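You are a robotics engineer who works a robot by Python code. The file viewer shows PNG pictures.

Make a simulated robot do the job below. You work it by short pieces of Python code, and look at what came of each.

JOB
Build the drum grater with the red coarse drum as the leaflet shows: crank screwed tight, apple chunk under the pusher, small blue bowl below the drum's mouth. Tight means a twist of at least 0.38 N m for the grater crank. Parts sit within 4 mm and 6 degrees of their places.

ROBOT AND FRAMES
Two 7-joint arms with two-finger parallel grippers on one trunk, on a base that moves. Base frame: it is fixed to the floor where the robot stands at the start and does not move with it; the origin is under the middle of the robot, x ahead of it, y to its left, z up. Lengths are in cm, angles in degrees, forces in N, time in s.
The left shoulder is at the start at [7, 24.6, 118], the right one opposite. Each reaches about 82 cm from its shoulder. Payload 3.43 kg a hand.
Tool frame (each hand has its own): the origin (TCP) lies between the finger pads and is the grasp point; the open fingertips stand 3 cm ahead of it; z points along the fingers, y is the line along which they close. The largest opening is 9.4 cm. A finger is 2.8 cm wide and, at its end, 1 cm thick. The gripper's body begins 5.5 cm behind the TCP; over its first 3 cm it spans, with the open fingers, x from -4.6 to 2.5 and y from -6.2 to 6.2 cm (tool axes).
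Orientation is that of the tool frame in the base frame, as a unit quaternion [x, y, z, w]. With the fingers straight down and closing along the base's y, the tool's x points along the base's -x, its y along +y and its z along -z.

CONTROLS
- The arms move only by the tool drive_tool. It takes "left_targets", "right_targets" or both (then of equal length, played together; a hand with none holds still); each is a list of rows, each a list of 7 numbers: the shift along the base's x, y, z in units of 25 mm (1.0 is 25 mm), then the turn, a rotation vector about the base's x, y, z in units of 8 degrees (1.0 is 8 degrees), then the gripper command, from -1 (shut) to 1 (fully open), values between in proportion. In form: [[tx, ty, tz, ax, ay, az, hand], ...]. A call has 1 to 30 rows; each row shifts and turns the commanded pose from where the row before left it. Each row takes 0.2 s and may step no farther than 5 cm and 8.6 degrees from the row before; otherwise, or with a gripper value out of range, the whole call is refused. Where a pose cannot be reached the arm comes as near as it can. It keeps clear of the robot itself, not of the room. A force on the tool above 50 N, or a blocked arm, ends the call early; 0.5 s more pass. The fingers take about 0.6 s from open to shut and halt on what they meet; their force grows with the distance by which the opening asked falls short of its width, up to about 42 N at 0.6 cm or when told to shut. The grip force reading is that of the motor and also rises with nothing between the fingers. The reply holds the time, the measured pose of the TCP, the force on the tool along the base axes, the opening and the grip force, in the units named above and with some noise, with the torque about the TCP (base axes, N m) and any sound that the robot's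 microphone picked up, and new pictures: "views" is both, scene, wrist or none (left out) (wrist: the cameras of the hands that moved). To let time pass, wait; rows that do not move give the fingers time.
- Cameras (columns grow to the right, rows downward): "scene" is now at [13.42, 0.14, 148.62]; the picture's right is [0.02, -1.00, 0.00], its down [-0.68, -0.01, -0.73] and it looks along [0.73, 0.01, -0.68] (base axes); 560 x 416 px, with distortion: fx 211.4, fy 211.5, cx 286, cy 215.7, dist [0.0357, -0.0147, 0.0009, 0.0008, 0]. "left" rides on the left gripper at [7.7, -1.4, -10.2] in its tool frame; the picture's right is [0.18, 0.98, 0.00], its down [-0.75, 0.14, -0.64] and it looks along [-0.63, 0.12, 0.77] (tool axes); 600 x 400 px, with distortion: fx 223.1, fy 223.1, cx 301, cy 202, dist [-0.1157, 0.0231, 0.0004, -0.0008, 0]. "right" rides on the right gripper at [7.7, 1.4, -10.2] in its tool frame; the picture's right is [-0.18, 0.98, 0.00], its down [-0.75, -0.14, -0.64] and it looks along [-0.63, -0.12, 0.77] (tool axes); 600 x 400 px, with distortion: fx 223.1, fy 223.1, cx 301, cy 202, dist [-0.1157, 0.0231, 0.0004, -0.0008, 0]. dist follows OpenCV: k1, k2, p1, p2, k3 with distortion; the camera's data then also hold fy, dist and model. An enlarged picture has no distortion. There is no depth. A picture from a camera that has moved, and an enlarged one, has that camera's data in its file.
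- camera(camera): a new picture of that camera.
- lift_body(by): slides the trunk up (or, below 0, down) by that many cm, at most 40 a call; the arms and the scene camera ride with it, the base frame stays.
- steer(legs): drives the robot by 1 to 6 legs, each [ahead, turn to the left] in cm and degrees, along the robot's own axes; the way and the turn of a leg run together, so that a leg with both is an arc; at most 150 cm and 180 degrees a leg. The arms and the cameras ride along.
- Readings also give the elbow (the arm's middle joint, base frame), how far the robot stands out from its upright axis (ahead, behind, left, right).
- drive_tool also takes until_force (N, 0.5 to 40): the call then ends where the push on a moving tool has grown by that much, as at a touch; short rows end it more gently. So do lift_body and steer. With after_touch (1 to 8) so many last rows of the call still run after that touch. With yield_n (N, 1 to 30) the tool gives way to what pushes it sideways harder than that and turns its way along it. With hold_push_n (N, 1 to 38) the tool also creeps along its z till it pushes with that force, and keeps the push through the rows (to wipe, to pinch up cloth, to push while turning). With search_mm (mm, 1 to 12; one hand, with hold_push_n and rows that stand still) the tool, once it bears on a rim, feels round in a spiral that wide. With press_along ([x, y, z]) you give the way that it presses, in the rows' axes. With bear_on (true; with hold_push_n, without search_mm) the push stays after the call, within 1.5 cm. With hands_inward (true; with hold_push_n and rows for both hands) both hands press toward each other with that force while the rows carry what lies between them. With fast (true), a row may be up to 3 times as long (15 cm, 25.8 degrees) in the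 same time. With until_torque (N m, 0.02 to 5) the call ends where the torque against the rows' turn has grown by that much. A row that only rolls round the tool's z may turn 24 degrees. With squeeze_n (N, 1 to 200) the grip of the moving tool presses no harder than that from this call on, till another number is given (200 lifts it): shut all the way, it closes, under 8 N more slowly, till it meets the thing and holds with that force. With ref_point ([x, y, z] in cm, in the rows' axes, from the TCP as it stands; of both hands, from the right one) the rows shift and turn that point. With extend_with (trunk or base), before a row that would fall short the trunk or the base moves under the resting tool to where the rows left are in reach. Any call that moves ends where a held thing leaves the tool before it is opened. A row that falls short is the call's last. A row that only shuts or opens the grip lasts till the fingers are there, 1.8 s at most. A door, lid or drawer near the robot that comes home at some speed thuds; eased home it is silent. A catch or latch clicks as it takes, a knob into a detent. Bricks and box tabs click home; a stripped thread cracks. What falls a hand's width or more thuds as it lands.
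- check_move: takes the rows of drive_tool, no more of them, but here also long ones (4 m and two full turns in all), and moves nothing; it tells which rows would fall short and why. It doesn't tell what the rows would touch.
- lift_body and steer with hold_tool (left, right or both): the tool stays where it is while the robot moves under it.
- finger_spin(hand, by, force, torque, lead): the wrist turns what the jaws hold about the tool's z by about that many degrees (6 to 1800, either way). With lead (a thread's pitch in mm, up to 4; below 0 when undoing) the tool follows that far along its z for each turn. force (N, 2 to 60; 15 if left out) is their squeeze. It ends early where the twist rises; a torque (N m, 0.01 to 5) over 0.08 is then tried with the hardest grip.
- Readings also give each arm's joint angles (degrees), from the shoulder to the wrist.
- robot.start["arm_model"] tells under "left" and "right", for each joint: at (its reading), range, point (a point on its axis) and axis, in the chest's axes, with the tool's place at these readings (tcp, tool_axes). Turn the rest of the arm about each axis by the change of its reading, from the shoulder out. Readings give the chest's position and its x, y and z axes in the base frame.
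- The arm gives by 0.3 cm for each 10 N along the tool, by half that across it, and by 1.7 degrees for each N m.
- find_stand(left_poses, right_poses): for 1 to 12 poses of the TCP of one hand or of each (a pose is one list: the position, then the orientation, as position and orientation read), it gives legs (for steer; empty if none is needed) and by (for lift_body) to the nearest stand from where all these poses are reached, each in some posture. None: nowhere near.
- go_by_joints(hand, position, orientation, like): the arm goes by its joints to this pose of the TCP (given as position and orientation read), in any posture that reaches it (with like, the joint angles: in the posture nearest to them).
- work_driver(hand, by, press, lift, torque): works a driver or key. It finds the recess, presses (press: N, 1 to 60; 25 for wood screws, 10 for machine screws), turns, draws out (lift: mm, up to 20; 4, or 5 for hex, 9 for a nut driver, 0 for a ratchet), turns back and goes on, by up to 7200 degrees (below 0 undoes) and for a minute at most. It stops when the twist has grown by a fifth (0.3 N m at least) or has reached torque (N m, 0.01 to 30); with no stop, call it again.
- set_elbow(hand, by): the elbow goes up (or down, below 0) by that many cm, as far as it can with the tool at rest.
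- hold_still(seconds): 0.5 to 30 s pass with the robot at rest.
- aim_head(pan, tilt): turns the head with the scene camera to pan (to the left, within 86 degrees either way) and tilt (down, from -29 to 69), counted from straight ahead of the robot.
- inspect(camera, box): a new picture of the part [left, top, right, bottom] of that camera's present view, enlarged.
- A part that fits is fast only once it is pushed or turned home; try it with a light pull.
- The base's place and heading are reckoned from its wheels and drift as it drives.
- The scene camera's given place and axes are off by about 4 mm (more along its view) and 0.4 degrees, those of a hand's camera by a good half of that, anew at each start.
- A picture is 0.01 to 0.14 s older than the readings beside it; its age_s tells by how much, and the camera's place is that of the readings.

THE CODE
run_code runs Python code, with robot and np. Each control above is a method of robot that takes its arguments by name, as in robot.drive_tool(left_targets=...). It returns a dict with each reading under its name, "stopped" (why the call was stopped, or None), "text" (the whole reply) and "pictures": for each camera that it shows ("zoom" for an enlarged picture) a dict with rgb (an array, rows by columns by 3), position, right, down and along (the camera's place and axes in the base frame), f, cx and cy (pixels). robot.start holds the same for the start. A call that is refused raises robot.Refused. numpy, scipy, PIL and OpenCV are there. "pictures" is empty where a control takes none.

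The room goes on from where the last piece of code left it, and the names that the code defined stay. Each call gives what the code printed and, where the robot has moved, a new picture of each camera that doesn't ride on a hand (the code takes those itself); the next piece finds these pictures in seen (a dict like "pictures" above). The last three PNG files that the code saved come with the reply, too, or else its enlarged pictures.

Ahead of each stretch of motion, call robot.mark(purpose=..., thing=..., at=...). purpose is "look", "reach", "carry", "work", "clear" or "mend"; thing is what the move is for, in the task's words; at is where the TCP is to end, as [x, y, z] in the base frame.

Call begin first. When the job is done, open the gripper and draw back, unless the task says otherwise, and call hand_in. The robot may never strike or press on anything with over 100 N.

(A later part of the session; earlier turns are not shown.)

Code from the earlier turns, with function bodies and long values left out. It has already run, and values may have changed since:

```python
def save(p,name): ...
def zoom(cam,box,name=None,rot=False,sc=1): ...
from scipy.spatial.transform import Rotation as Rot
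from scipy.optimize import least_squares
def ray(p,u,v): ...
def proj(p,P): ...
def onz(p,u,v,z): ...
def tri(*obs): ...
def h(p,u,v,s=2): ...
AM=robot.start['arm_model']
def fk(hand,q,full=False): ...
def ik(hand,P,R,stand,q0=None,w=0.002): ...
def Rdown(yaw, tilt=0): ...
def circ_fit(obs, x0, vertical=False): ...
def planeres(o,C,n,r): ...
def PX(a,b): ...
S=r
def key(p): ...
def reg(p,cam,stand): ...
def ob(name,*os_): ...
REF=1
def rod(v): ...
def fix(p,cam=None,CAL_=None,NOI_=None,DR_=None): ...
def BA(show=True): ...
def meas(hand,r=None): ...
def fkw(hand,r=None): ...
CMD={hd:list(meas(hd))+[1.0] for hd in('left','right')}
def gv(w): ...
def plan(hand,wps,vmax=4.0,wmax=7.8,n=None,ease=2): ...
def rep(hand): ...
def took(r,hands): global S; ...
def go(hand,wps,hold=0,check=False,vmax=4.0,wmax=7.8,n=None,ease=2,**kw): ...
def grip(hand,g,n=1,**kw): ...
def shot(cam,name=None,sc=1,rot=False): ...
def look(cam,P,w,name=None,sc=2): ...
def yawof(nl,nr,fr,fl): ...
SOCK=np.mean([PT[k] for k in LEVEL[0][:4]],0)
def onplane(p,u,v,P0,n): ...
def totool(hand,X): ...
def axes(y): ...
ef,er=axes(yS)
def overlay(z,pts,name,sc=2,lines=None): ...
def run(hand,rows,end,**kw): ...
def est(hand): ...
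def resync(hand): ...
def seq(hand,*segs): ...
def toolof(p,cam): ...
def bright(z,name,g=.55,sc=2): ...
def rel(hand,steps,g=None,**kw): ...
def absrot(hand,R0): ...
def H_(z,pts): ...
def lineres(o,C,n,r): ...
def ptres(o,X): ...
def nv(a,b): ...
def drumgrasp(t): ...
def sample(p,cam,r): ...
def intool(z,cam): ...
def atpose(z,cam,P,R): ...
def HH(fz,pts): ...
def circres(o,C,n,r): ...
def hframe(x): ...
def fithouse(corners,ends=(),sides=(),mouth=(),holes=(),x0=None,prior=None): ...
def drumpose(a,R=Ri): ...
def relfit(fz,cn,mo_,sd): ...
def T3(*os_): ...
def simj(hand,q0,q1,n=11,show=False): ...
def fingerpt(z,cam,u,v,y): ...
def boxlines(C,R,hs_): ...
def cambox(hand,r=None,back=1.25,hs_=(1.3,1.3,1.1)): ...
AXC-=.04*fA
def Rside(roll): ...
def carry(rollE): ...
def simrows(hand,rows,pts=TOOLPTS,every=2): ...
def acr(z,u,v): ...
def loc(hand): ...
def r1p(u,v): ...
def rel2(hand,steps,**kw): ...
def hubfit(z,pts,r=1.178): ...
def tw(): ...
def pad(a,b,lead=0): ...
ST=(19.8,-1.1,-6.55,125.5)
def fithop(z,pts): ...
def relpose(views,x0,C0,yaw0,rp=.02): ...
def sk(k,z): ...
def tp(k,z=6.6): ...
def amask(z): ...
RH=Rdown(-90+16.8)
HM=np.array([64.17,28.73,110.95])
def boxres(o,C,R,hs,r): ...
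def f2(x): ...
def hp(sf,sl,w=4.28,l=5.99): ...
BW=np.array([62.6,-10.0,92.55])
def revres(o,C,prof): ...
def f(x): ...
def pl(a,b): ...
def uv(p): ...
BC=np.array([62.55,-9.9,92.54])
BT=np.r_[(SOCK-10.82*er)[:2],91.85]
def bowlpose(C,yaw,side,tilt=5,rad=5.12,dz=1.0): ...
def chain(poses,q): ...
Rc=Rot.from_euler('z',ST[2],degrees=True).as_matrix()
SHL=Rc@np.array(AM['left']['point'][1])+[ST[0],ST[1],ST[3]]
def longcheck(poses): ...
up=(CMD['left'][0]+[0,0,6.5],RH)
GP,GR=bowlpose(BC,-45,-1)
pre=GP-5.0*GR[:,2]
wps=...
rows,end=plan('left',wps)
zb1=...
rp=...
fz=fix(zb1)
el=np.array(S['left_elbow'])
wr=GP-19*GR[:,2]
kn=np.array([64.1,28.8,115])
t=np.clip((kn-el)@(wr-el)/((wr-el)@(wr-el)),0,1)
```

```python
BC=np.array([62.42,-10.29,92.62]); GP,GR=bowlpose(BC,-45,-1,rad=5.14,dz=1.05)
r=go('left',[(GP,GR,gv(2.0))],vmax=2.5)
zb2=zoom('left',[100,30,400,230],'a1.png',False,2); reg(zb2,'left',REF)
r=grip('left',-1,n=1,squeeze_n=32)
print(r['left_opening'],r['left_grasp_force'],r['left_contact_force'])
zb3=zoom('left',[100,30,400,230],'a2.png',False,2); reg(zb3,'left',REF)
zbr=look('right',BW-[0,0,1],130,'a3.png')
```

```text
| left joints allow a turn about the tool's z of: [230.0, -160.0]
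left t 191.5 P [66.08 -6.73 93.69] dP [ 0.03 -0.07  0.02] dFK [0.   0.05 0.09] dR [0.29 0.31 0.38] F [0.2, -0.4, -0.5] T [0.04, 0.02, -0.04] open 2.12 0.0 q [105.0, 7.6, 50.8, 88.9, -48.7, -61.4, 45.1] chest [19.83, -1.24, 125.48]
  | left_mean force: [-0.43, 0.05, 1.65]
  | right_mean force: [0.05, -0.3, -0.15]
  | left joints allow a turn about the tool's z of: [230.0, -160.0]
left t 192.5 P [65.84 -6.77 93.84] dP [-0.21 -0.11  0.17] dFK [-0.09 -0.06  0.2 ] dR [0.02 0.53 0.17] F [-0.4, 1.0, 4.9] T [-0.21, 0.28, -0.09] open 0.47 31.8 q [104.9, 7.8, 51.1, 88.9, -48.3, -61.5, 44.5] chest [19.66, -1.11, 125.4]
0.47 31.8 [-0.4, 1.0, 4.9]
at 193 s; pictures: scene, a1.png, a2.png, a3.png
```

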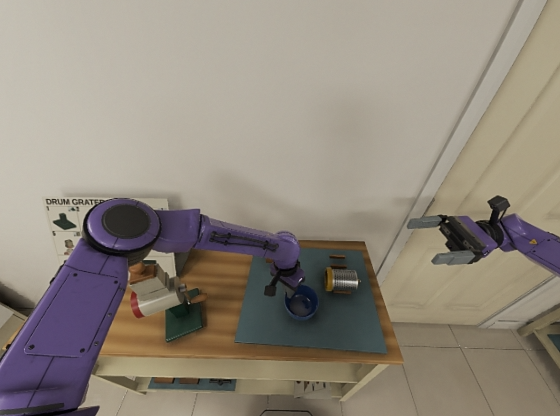

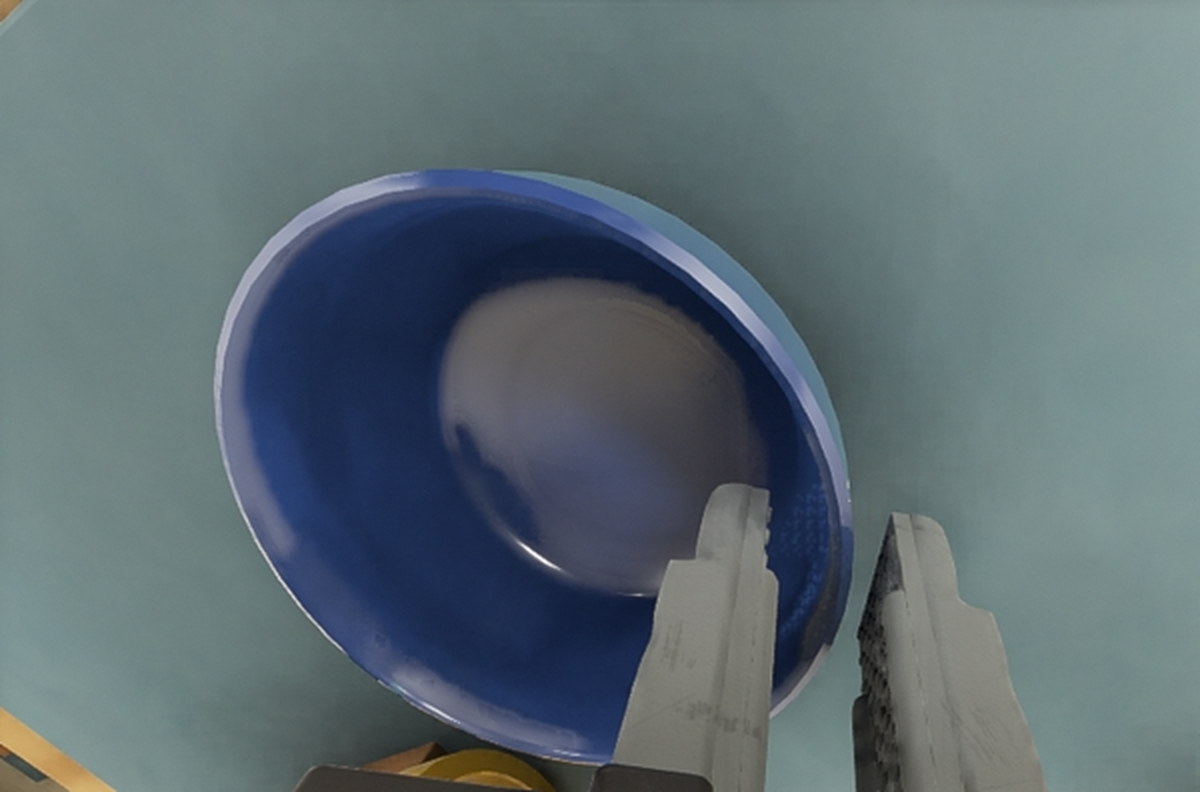

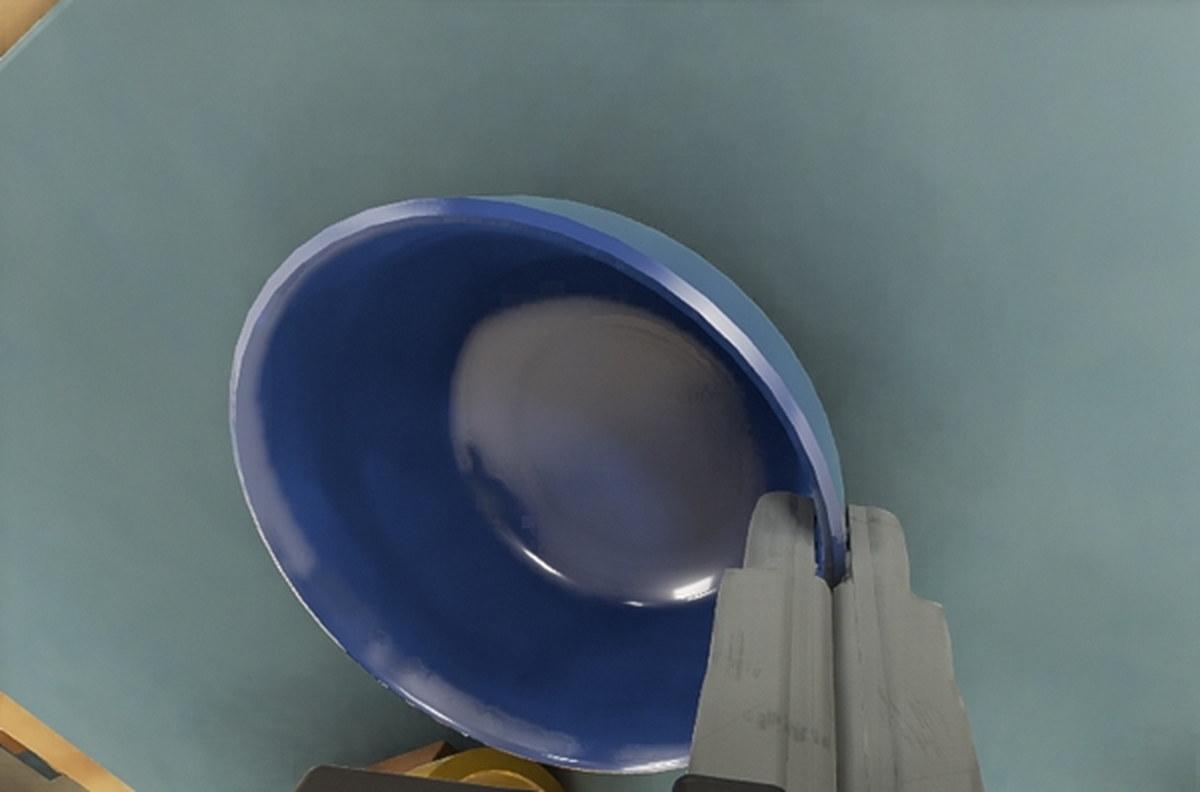

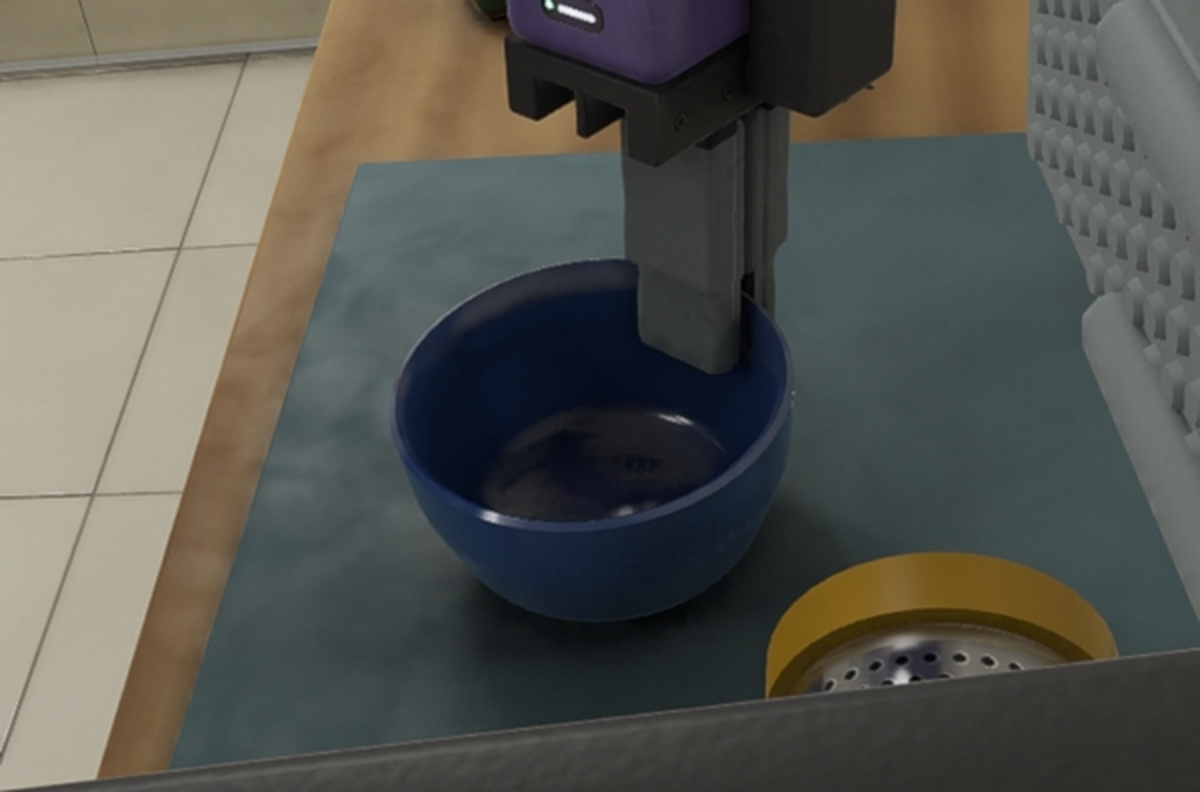

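```python
def fitrim(z,pts,x0=(0,-5.1,1.5,0,0),r=5.33):
    ft=intool(z,'left')
    def f(x):
        n=rod(np.radians([x[3],x[4],0]))@[0,0,1.]
        return [np.linalg.norm(onplane(*h(ft,*p),x[:3],n)-x[:3])-r for p in pts]
    s=least_squares(f,x0); return s.x,np.abs(s.fun).max()
r2=[(215,390),(226,315),(262,247),(330,196),(420,170),(500,172),(850,545),(846,610),(822,665),(780,713),(590,764),(520,752),(440,719),(350,658),(280,580),(232,485)]
r3=[(230,410),(242,330),(280,265),(345,220),(430,198),(500,199),(600,228),(690,284),(770,366),(820,450),(670,770),(590,770),(520,754),(440,720),(350,656),(285,580),(245,495)]
print(fitrim(zb2,r2),fitrim(zb3,r3)); print(GR.T@(BC-GP),GR.T@[0,0,-1])
```

```text
(array([ 0.24, -4.9 ,  1.48, -5.64, -0.36]), np.float64(0.04527399407918775)) (array([-0.09, -4.92,  1.63, -6.9 , -0.05]), np.float64(0.04523349556916578))
[-0.   -5.03  1.49] [0.   0.09 1.  ]
at 193 s; pictures: none, as the robot has not moved
```

```python
th=np.radians(np.arange(0,360,15))
GRP=[AXC+a*er+3.8*(np.cos(t)*ef+np.sin(t)*np.array([0,0,1])) for a in np.arange(-7.55,3.2,1) for t in th]
GRP+=[np.r_[HM[:2],z]+2.5*sf*ef+3.3*sa*er for z in np.arange(104,112.6,1) for sf in(-1,0,1) for sa in (-1,0,1)]
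GRP+=[np.r_[HM[:2],z]+1.7*np.array([np.cos(t),np.sin(t),0]) for z in (113,114,115.7) for t in th]
GRP+=[np.r_[SOCK[:2],87.8]+f_*ef+a*er for f_ in np.linspace(-6.9,6.9,9) for a in np.linspace(-5.25,5.25,7)]+[np.array([67.4,19,93.])]
GRP=np.array(GRP)
bowlpts=np.array([[r_*np.cos(t),r_*np.sin(t),d] for d,r_ in ((0,5.35),(1.5,5.25),(3,4.9),(4.3,4.3),(5.4,3.4),(5.4,1.5)) for t in th])
BIN=bowlpts@rod(np.radians([-7.5,0,0])).T+[-0.09,-4.92,1.68]
BODY=np.array([[x,y,z] for x in (-4.6,-1,2.5) for y in np.linspace(-6.2,6.2,7) for z in (-5.5,-8.5,-12)]+[[x,y,z] for x in (7,10.5) for y in(-3.5,.7) for z in (-9.5,-13)]+[[6*np.cos(t),6*np.sin(t),z] for t in th for z in (-14,-18,-22,-26)])
from scipy.spatial import cKDTree
TREE=cKDTree(GRP)
def clear(rows):
    P,R,_=CMD['left']
    for i,r_ in enumerate(rows):
        P=P+np.array(r_[:3])*2.5; R=rod(np.radians(np.array(r_[3:6])*8))@R; Xb=P+BIN@R.T; Xg=P+BODY@R.T
        print(i,P,'bowl',TREE.query(Xb)[0].min().round(1),'hand',TREE.query(Xg)[0].min().round(1),'zmin',Xb[:,2].min().round(1),'xmax',max(Xb[:,0].max(),Xg[:,0].max()).round(1))
bp_=lambda C,yaw,tilt=7.5:bowlpose(np.array(C,float),yaw,-1,tilt,rad=5.1,dz=1.02)+(-1,)
wps=[(CMD['left'][0]+[0,0.3,5],GR,-1),bp_([60.5,6,117],-32),bp_([59,27,124.5],-12),bp_([59,42,118.5],4),bp_(BT-5.0*er+[0,0,13],13),bp_(BT-4.0*er+[0,0,2.2],15)]
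rows,end=plan('left',wps); print(len(rows)); clear(rows)
print(robot.check_move(left_targets=rows)['text'])
simrows('left',rows,every=3)
```

```text
27
0 [66.05 -6.63 94.95] bowl 24.4 hand 20.4 zmin 88.2 xmax 74.4
1 [66.05 -6.47 97.52] bowl 24.3 hand 21.3 zmin 90.7 xmax 74.4
2 [ 65.99  -5.76 101.3 ] bowl 24.3 hand 22.3 zmin 94.5 xmax 74.3
3 [ 65.72  -4.1  104.76] bowl 23.7 hand 21.2 zmin 98.1 xmax 74.0
4 [ 65.32  -1.86 107.87] bowl 23.0 hand 19.9 zmin 101.2 xmax 73.6
5 [ 64.86   0.73 110.68] bowl 22.4 hand 18.1 zmin 104.1 xmax 73.1
6 [ 64.35   3.56 113.24] bowl 20.1 hand 15.9 zmin 106.7 xmax 72.5
7 [ 63.82   6.58 115.58] bowl 17.3 hand 14.2 zmin 109.1 xmax 71.9
8 [ 63.29   9.77 117.69] bowl 14.6 hand 12.1 zmin 111.3 xmax 71.3
9 [ 62.76  13.09 119.57] bowl 12.1 hand 10.9 zmin 113.1 xmax 70.5
10 [ 62.22  16.5  121.28] bowl 9.8 hand 10.8 zmin 114.9 xmax 69.7
11 [ 61.68  20.   122.8 ] bowl 7.9 hand 11.8 zmin 116.4 xmax 68.9
12 [ 61.15  23.6  124.08] bowl 5.9 hand 13.0 zmin 117.7 xmax 68.3
13 [ 60.64  27.3  125.03] bowl 4.1 hand 14.3 zmin 118.6 xmax 67.6
14 [ 60.16  31.09 125.5 ] bowl 3.4 hand 15.2 zmin 119.1 xmax 66.9
15 [ 59.75  34.91 125.27] bowl 3.2 hand 15.5 zmin 118.8 xmax 66.3
16 [ 59.39  38.67 124.48] bowl 3.2 hand 15.2 zmin 118.1 xmax 65.7
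17 [ 59.05  42.31 123.27] bowl 4.6 hand 15.2 zmin 116.8 xmax 65.2
18 [ 58.76  45.69 121.47] bowl 6.7 hand 15.6 zmin 115.0 xmax 64.7
19 [ 58.66  47.15 118.14] bowl 6.4 hand 14.6 zmin 111.7 xmax 64.6
20 [ 58.79  47.24 114.29] bowl 5.7 hand 13.0 zmin 107.9 xmax 64.9
21 [ 58.93  47.3  110.43] bowl 4.2 hand 11.2 zmin 104.0 xmax 65.3
22 [ 59.04  47.32 106.58] bowl 3.1 hand 10.5 zmin 100.2 xmax 65.6
23 [ 59.1   47.21 102.73] bowl 3.5 hand 9.2 zmin 96.3 xmax 65.7
24 [59.15 46.83 98.89] bowl 2.5 hand 7.5 zmin 92.5 xmax 65.8
25 [59.17 46.5  96.34] bowl 2.4 hand 7.0 zmin 89.9 xmax 65.9
26 [59.18 46.32 95.07] bowl 3.1 hand 6.8 zmin 88.6 xmax 65.9
every row is in reach
0 [66.05 -6.63 94.95] zmin 91.5 wall -18.7 wrist [ 67.  -5. 114.] [106.   9.  52.  90. -49. -63.  46.] 0.0
3 [ 65.72  -4.1  104.76] zmin 101.2 wall -19.5 wrist [ 67.  -3. 124.] [117.  18.  57.  99. -40. -72.  51.] 0.0
6 [ 64.35   3.56 113.24] zmin 109.6 wall -22.1 wrist [ 66.   5. 132.] [131.  34.  56. 111. -32. -82.  54.] 0.0
9 [ 62.76  13.09 119.57] zmin 115.8 wall -25.3 wrist [ 64.  15. 138.] [144.  53.  53. 118. -24. -97.  59.] 0.0
12 [ 61.15  23.6  124.08] zmin 120.3 wall -29.2 wrist [ 62.  26. 143.] [ 153.   73.   52.  119.  -15. -123.   74.] 0.0
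15 [ 59.75  34.91 125.27] zmin 121.5 wall -33.1 wrist [ 60.  37. 144.] [ 161.   91.   52.  115.    3. -160.  100.] 0.0
18 [ 58.76  45.69 121.47] zmin 117.7 wall -35.1 wrist [ 59.  48. 140.] [ 121.  103.   89.  108.   -6. -163.   90.] 0.0
21 [ 58.93  47.3  110.43] zmin 106.7 wall -34.3 wrist [ 58.  50. 129.] [ 139.  115.   61.  112.  -38. -142.   75.] 0.0
24 [59.15 46.83 98.89] zmin 95.2 wall -33.8 wrist [ 59.  49. 118.] [ 146.  126.   43.  112.  -65. -126.   62.] 0.0
26 [59.18 46.32 95.07] zmin 91.3 wall -33.7 wrist [ 59.  49. 114.] [ 147.  128.   38.  110.  -73. -119.   58.] 0.0
at 193 s; pictures: scene
```

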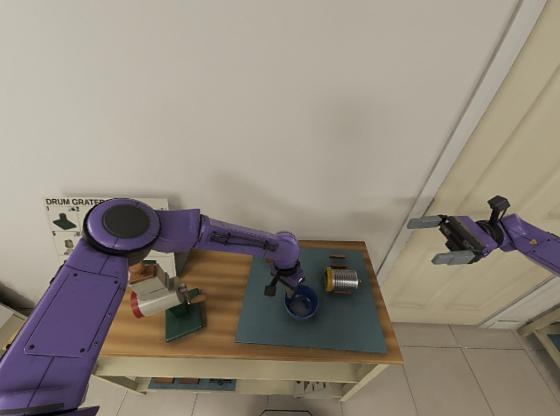

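```python
wps=[(CMD['left'][0]+[0,0.3,5],GR,-1),bp_([63,6,117],-32,6),bp_([65,28,124.8],-12,6.5),bp_([64,43,119],4,7),bp_(BT-5.8*er+[1.5,0,13],13),bp_(BT-4.2*er+[0,0,2.2],15)]
rows,end=plan('left',wps); print(len(rows)); clear(rows)
print(robot.check_move(left_targets=rows)['text'])
simrows('left',rows,every=2)
```

```text
27
0 [66.05 -6.63 94.98] bowl 24.4 hand 20.4 zmin 88.2 xmax 74.4
1 [66.05 -6.46 97.59] bowl 24.3 hand 21.3 zmin 90.8 xmax 74.4
2 [ 66.04  -5.71 101.43] bowl 24.3 hand 22.3 zmin 94.7 xmax 74.4
3 [ 65.99  -3.98 104.95] bowl 23.6 hand 21.1 zmin 98.2 xmax 74.2
4 [ 65.92  -1.65 108.11] bowl 22.8 hand 19.8 zmin 101.4 xmax 74.1
5 [ 65.85   1.04 110.97] bowl 22.0 hand 18.2 zmin 104.3 xmax 74.0
6 [ 65.78   3.97 113.58] bowl 19.7 hand 16.1 zmin 106.9 xmax 73.8
7 [ 65.73   7.1  115.95] bowl 16.8 hand 14.2 zmin 109.3 xmax 73.7
8 [ 65.7   10.41 118.07] bowl 14.0 hand 12.3 zmin 111.4 xmax 73.5
9 [ 65.73  13.85 119.97] bowl 11.2 hand 11.2 zmin 113.3 xmax 73.3
10 [ 65.8   17.37 121.69] bowl 8.9 hand 11.2 zmin 115.1 xmax 73.1
11 [ 65.88  20.99 123.21] bowl 6.8 hand 12.3 zmin 116.6 xmax 73.0
12 [ 65.96  24.71 124.47] bowl 4.3 hand 13.7 zmin 117.9 xmax 72.9
13 [ 66.03  28.53 125.39] bowl 3.2 hand 15.0 zmin 118.8 xmax 72.8
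14 [ 66.06  32.43 125.81] bowl 3.6 hand 15.9 zmin 119.2 xmax 72.7
15 [ 65.92  36.34 125.52] bowl 3.3 hand 16.0 zmin 119.0 xmax 72.3
16 [ 65.54  40.16 124.7 ] bowl 2.8 hand 15.8 zmin 118.2 xmax 71.8
17 [ 64.99  43.84 123.46] bowl 4.7 hand 16.1 zmin 116.9 xmax 71.1
18 [ 64.22  47.18 121.57] bowl 6.8 hand 16.6 zmin 115.1 xmax 70.2
19 [ 63.06  48.09 118.12] bowl 6.1 hand 15.0 zmin 111.6 xmax 69.0
20 [ 62.05  48.09 114.33] bowl 5.6 hand 13.3 zmin 107.9 xmax 68.2
21 [ 61.17  48.09 110.5 ] bowl 4.3 hand 11.6 zmin 104.1 xmax 67.5
22 [ 60.43  48.08 106.64] bowl 3.4 hand 10.8 zmin 100.2 xmax 67.0
23 [ 59.87  47.9  102.76] bowl 3.5 hand 9.7 zmin 96.3 xmax 66.5
24 [59.42 47.29 98.91] bowl 2.9 hand 7.9 zmin 92.5 xmax 66.1
25 [59.2  46.78 96.35] bowl 2.6 hand 7.3 zmin 89.9 xmax 65.9
26 [59.12 46.51 95.07] bowl 3.2 hand 7.0 zmin 88.6 xmax 65.9
every row is in reach
0 [66.05 -6.63 94.98] zmin 91.5 wall -18.7 wrist [ 67.  -5. 114.] [106.   9.  52.  90. -49. -63.  46.] 0.0
2 [ 66.04  -5.71 101.43] zmin 97.9 wall -18.9 wrist [ 67.  -4. 120.] [113.  13.  56.  95. -43. -69.  48.] 0.0
4 [ 65.92  -1.65 108.11] zmin 104.6 wall -19.7 wrist [ 67.  -0. 127.] [122.  23.  56. 102. -37. -76.  51.] 0.0
6 [ 65.78   3.97 113.58] zmin 110.0 wall -20.8 wrist [ 67.   6. 132.] [131.  33.  55. 108. -31. -83.  52.] 0.0
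8 [ 65.7   10.41 118.07] zmin 114.5 wall -21.9 wrist [ 67.  12. 137.] [139.  45.  53. 111. -26. -93.  54.] 0.0
10 [ 65.8   17.37 121.69] zmin 118.1 wall -23.2 wrist [ 67.  19. 141.] [ 148.   55.   48.  111.  -21. -103.   58.] 0.0
12 [ 65.96  24.71 124.47] zmin 120.8 wall -24.6 wrist [ 67.  27. 143.] [ 155.   65.   45.  109.  -18. -117.   63.] 0.0
14 [ 66.06  32.43 125.81] zmin 122.2 wall -26.1 wrist [ 67.  35. 145.] [ 161.   73.   41.  104.  -15. -131.   68.] 0.0
16 [ 65.54  40.16 124.7 ] zmin 121.0 wall -28.2 wrist [ 66.  42. 144.] [ 169.   83.   35.   99.  -15. -144.   75.] 0.0
18 [ 64.22  47.18 121.57] zmin 117.9 wall -29.7 wrist [ 64.  49. 140.] [ 166.   95.   43.   96.  -12. -162.   86.] 0.0
20 [ 62.05  48.09 114.33] zmin 110.6 wall -31.5 wrist [ 62.  50. 133.] [ 162.  110.   46.  104.  -23. -163.   91.] 0.0
22 [ 60.43  48.08 106.64] zmin 102.9 wall -32.8 wrist [ 60.  50. 125.] [ 162.  125.   44.  109.  -40. -159.   86.] 0.0
24 [59.42 47.29 98.91] zmin 95.2 wall -33.6 wrist [ 59.  50. 118.] [ 166.  141.   40.  110.  -58. -159.   78.] 0.0
26 [59.12 46.51 95.07] zmin 91.3 wall -33.8 wrist [ 58.  49. 114.] [ 166.  147.   38.  110.  -72. -150.   68.] 0.0
at 193 s; pictures: scene
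```

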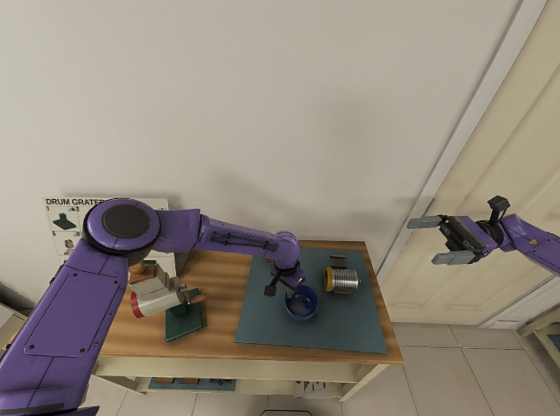

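```python
wps=[(CMD['left'][0]+[0,0.3,5],GR,-1),bp_([62,6,117],-32,6),bp_([62,28,125.2],-12,6.5),bp_([61.5,43,119.5],4,7),bp_(BT-6.0*er+[0.7,0,15],13)]
rows,end=plan('left',wps,vmax=3.6)
t=robot.check_move(left_targets=rows)['text']; print(t,len(rows))
if t.startswith('every row'):
    robot.mark(purpose='carry',thing='small blue bowl below the drum\'s mouth',at=[float(x) for x in bp_(BT,15)[0]])
    r=go('left',wps,vmax=3.6)
    p=shot('left','a1.png',2)
    zb4=zoom('left',[100,30,400,230],'a2.png',False,2); reg(zb4,'left',REF)
    zg=look('scene',BT+[0,0,8],150,'a3.png')
```

```text
every row is in reach 26
  | left joints allow a turn about the tool's z of: [260.0, -110.0]
left t 198.6 P [ 59.35  48.24 107.68] dP [-0.1  -0.03 -0.19] dFK [-0.11  0.08 -0.01] dR [0.08 0.3  0.22] F [-0.2, -1.0, -2.4] T [0.09, -0.01, -0.02] open 0.46 31.4 q [134.0, 115.3, 61.0, 110.5, -46.9, -132.1, 68.2] chest [19.9, -1.15, 125.55]
at 199 s; pictures: scene, a1.png, a2.png, a3.png
```

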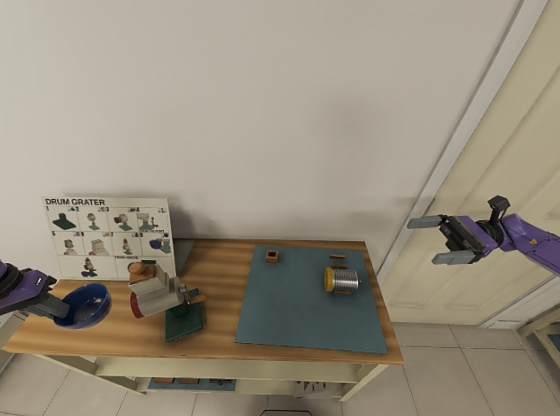

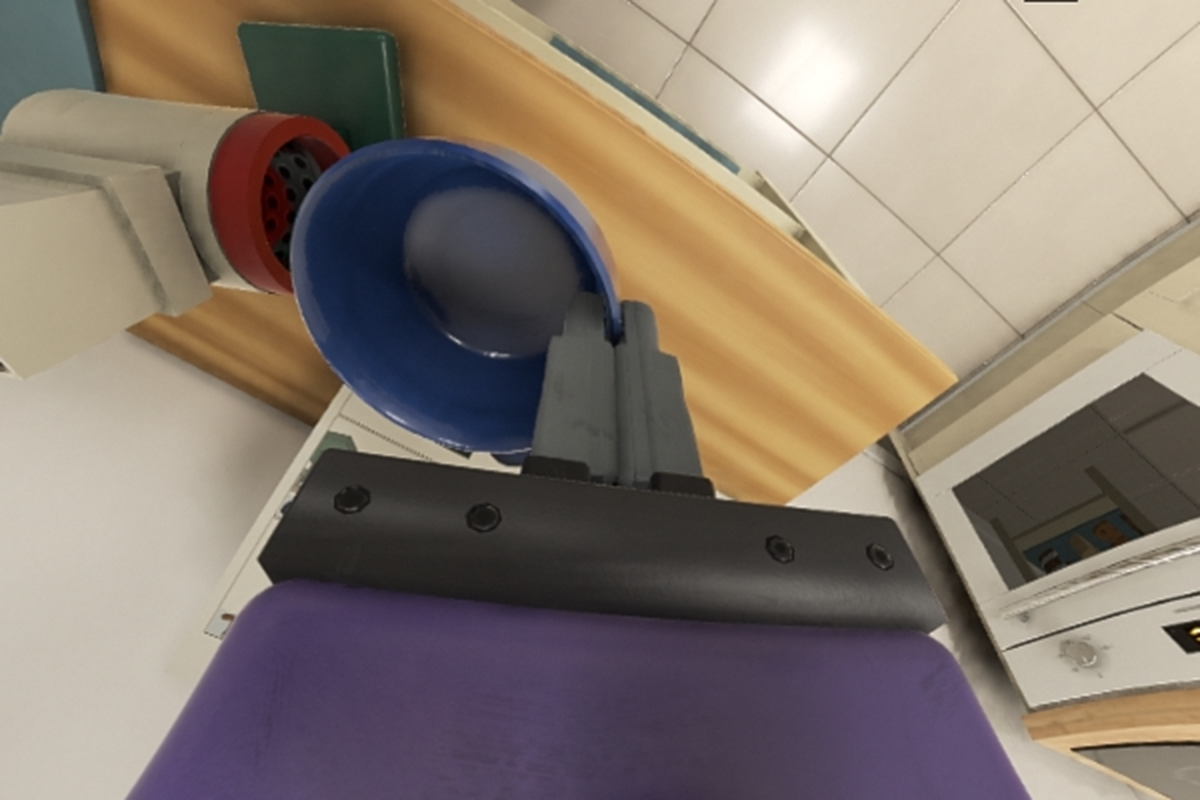

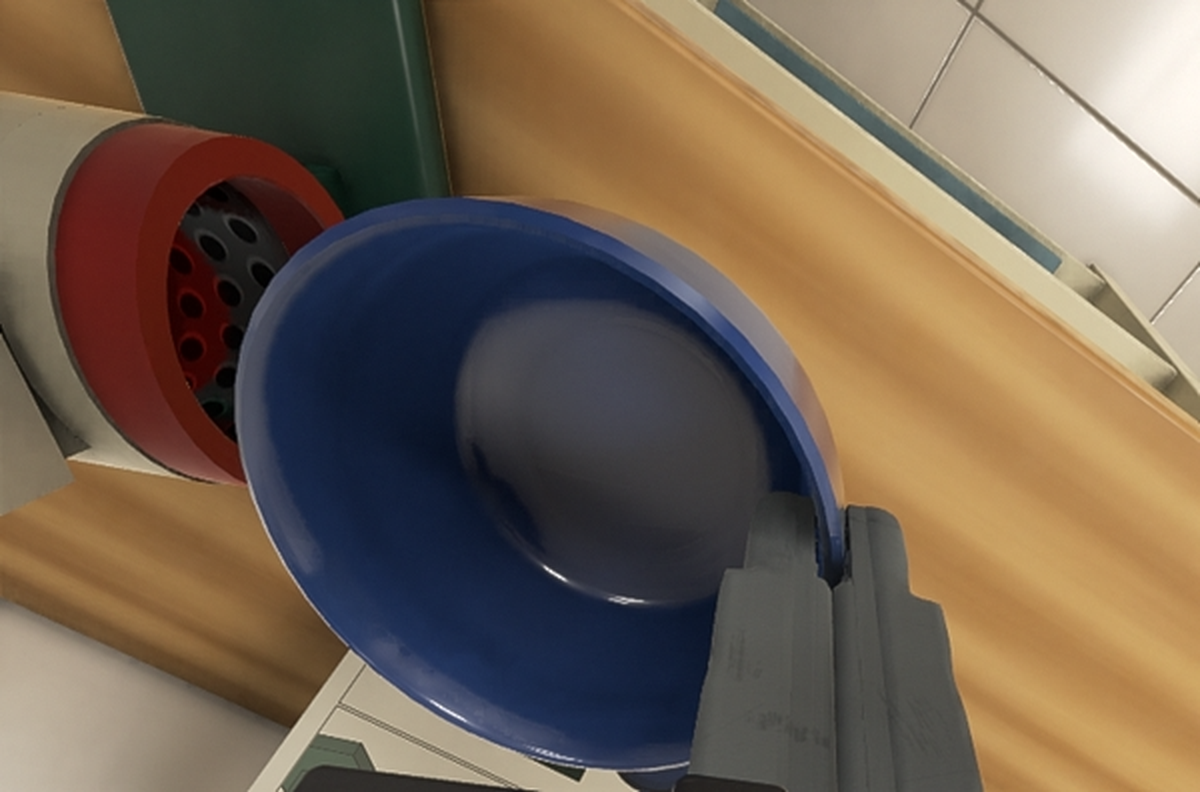

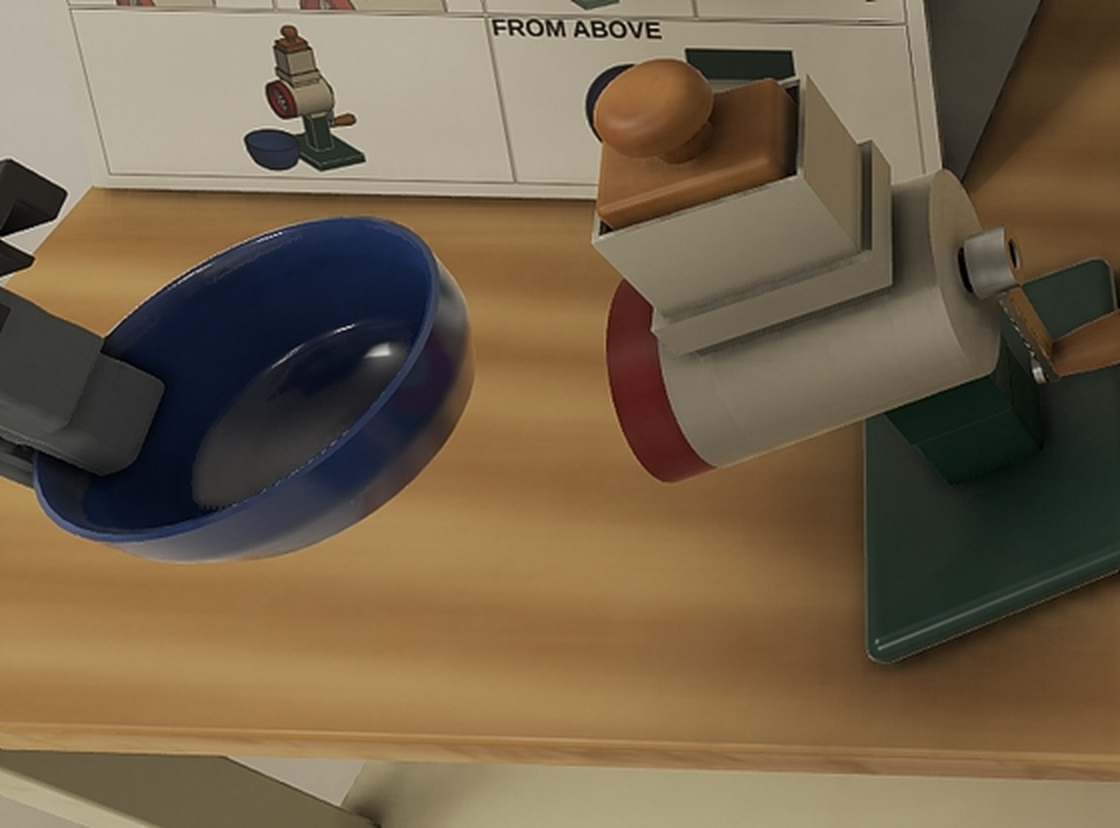

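```python
r4=[(235,415),(247,332),(285,267),(345,222),(430,199),(500,201),(600,229),(690,283),(770,365),(820,450),(670,767),(590,768),(520,753),(440,718),(355,654),(292,580),(251,495)]
bx,e=fitrim(zb4,r4); print(bx,e)
zp5=zoom('left',[70,0,290,147],'a1.png',False,2); reg(zp5,'left',REF)
pl_=lambda z,C=SOCK:[np.r_[C[:2],z]+a*6.92*ef+b*5.25*er for a,b in((1,1),(1,-1),(-1,-1),(-1,1),(1,1))]
ring=lambda a,r_:[AXC+a*er+r_*(np.cos(t)*ef+np.sin(t)*np.array([0,0,1])) for t in np.linspace(0,6.284,60)]
overlay(zp5,[],'a2.png',lines=[pl_(86.5),pl_(87.6),ring(-7.52,3.6)])
zg=look('scene',SOCK+[0,4,-2],130)
overlay(zg,[],'a3.png',lines=[pl_(86.5),pl_(87.6),ring(-7.52,3.6)])
```

```text
[-0.13 -4.94  1.77 -7.26 -0.58] 0.012543921028952632
at 199 s; pictures: a1.png, a2.png, a3.png
```

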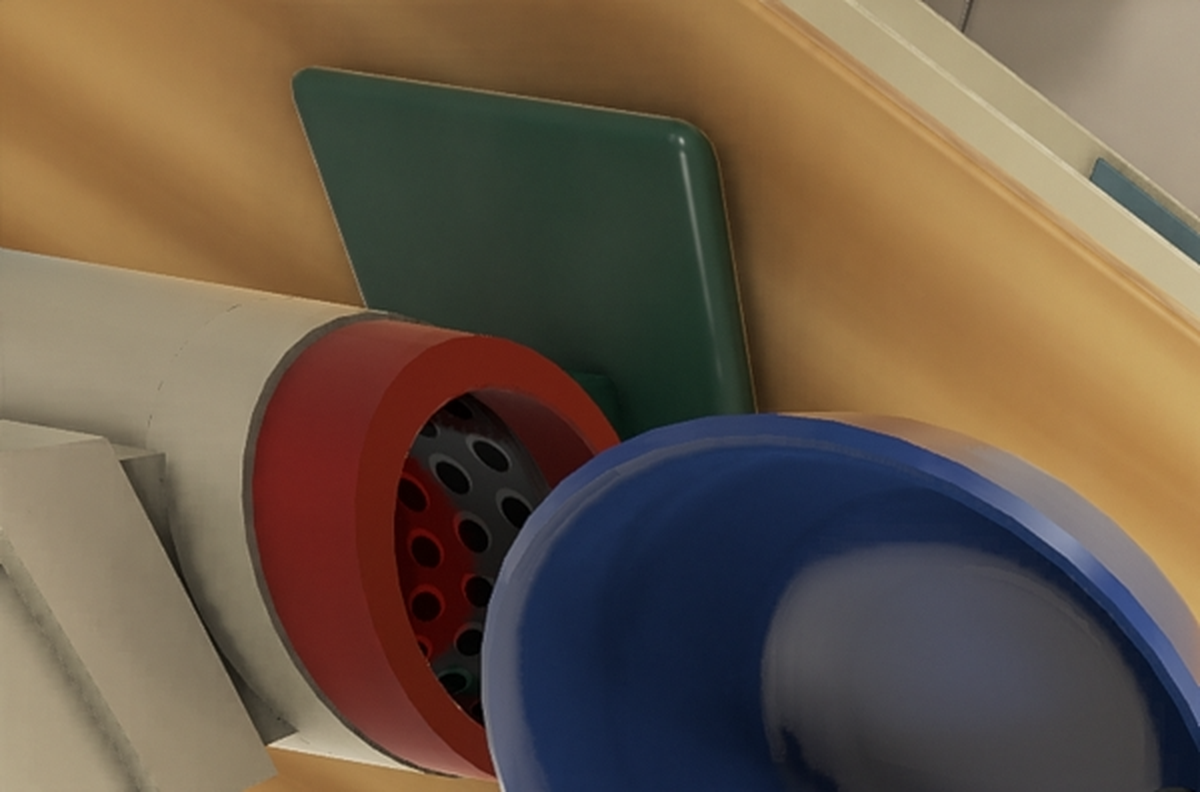

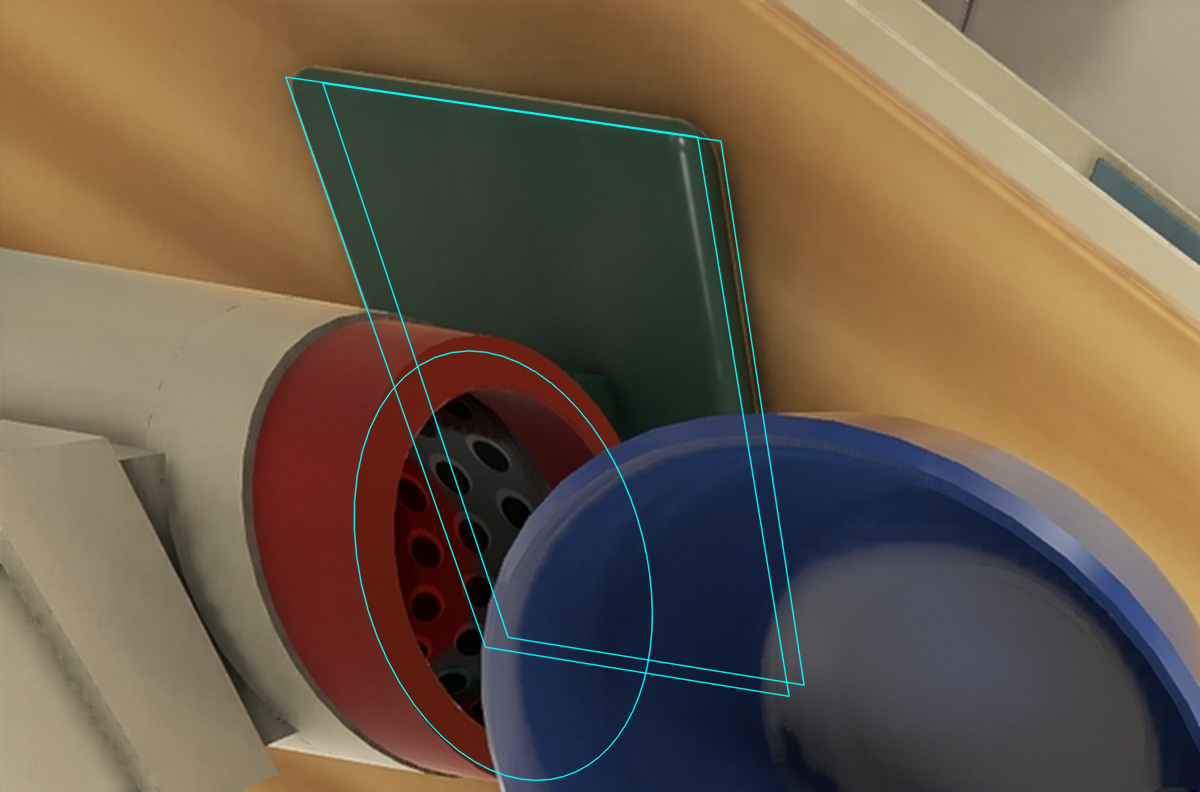

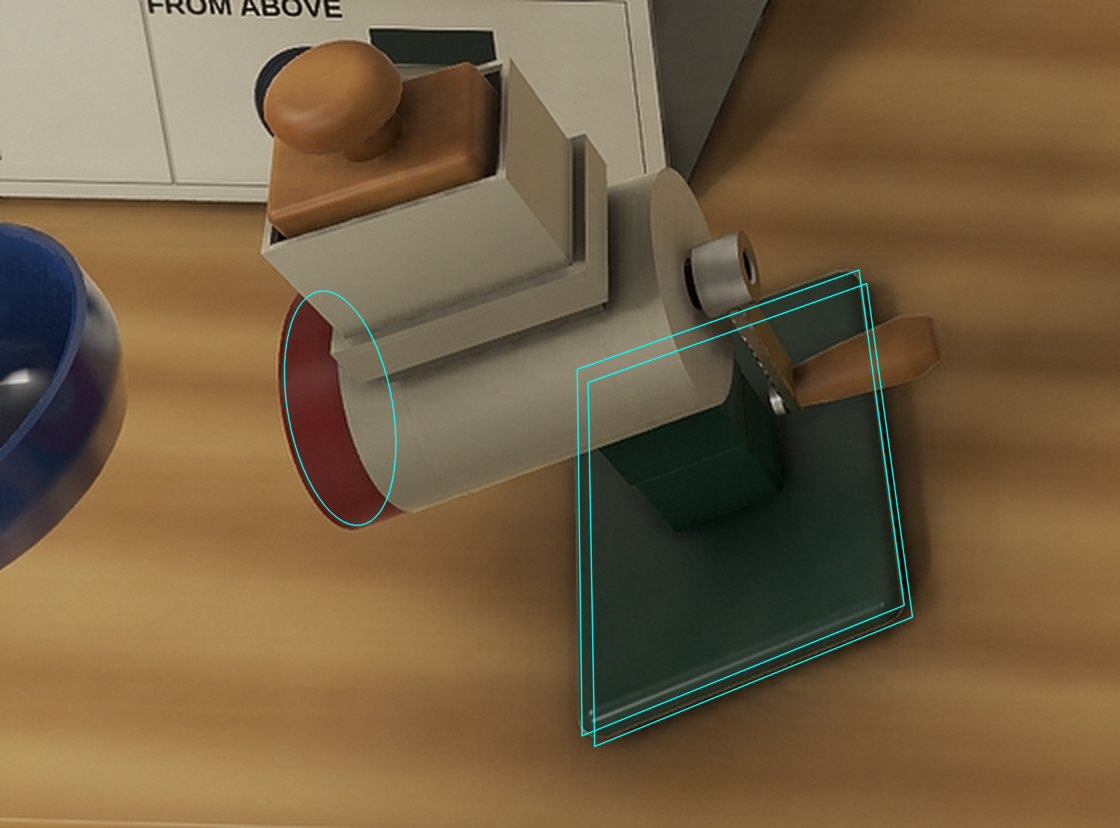

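```python
RB=Rdown(15)@rod(np.radians([bx[3],bx[4],0])).T
tcpB=lambda C:np.array(C,float)-RB@bx[:3]
BT2=BT-0.22*ef; BT2[2]=91.9
wps=[(tcpB(BT2-5.2*er+[0,0,6]),RB,-1),(tcpB(BT2-3.4*er+[0,0,1.8]),RB,-1),(tcpB(BT2-0.3*er+[0,0,0.9]),RB,-1)]
rows,end=plan('left',wps,vmax=3); clear(rows)
t=robot.check_move(left_targets=rows)['text']; print(t,len(rows))
if t.startswith('every row'):
    r=go('left',wps,vmax=3)
    zb5=zoom('left',[0,0,390,260],'a1.png',False,2); reg(zb5,'left',REF)
    zg5=look('scene',(BT+SOCK)/2+[0,1,-3],110,'a2.png')
    zr5=look('right',BT+[1,0,0],90,'a3.png')
```

```text
0 [ 59.24  48.26 106.96] bowl 3.9 hand 11.4 zmin 100.5 xmax 65.8
1 [ 58.9   48.18 105.11] bowl 3.8 hand 11.4 zmin 98.7 xmax 65.5
2 [ 58.6   47.9  102.33] bowl 4.3 hand 9.7 zmin 95.9 xmax 65.3
3 [58.5  47.48 99.55] bowl 3.4 hand 8.4 zmin 93.1 xmax 65.2
4 [58.64 46.82 96.82] bowl 2.7 hand 7.5 zmin 90.3 xmax 65.4
5 [59.15 45.3  94.59] bowl 3.1 hand 5.8 zmin 88.1 xmax 65.9
6 [59.68 43.61 94.01] bowl 2.7 hand 4.0 zmin 87.5 xmax 66.4
7 [59.96 42.72 93.93] bowl 1.9 hand 3.1 zmin 87.4 xmax 66.7
every row is in reach 8
  | left joints allow a turn about the tool's z of: [240.0, -110.0]
left t 200.8 P [59.89 42.48 93.88] dP [-0.07 -0.24 -0.05] dFK [-0.07 -0.1  -0.03] dR [0.03 0.15 0.08] F [-0.4, -0.1, -1.9] T [0.08, 0.03, -0.02] open 0.46 32.1 q [144.9, 123.6, 32.0, 113.1, -75.0, -110.9, 61.2] chest [19.79, -1.16, 125.4]
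at 201 s; pictures: scene, a1.png, a2.png, a3.png
```

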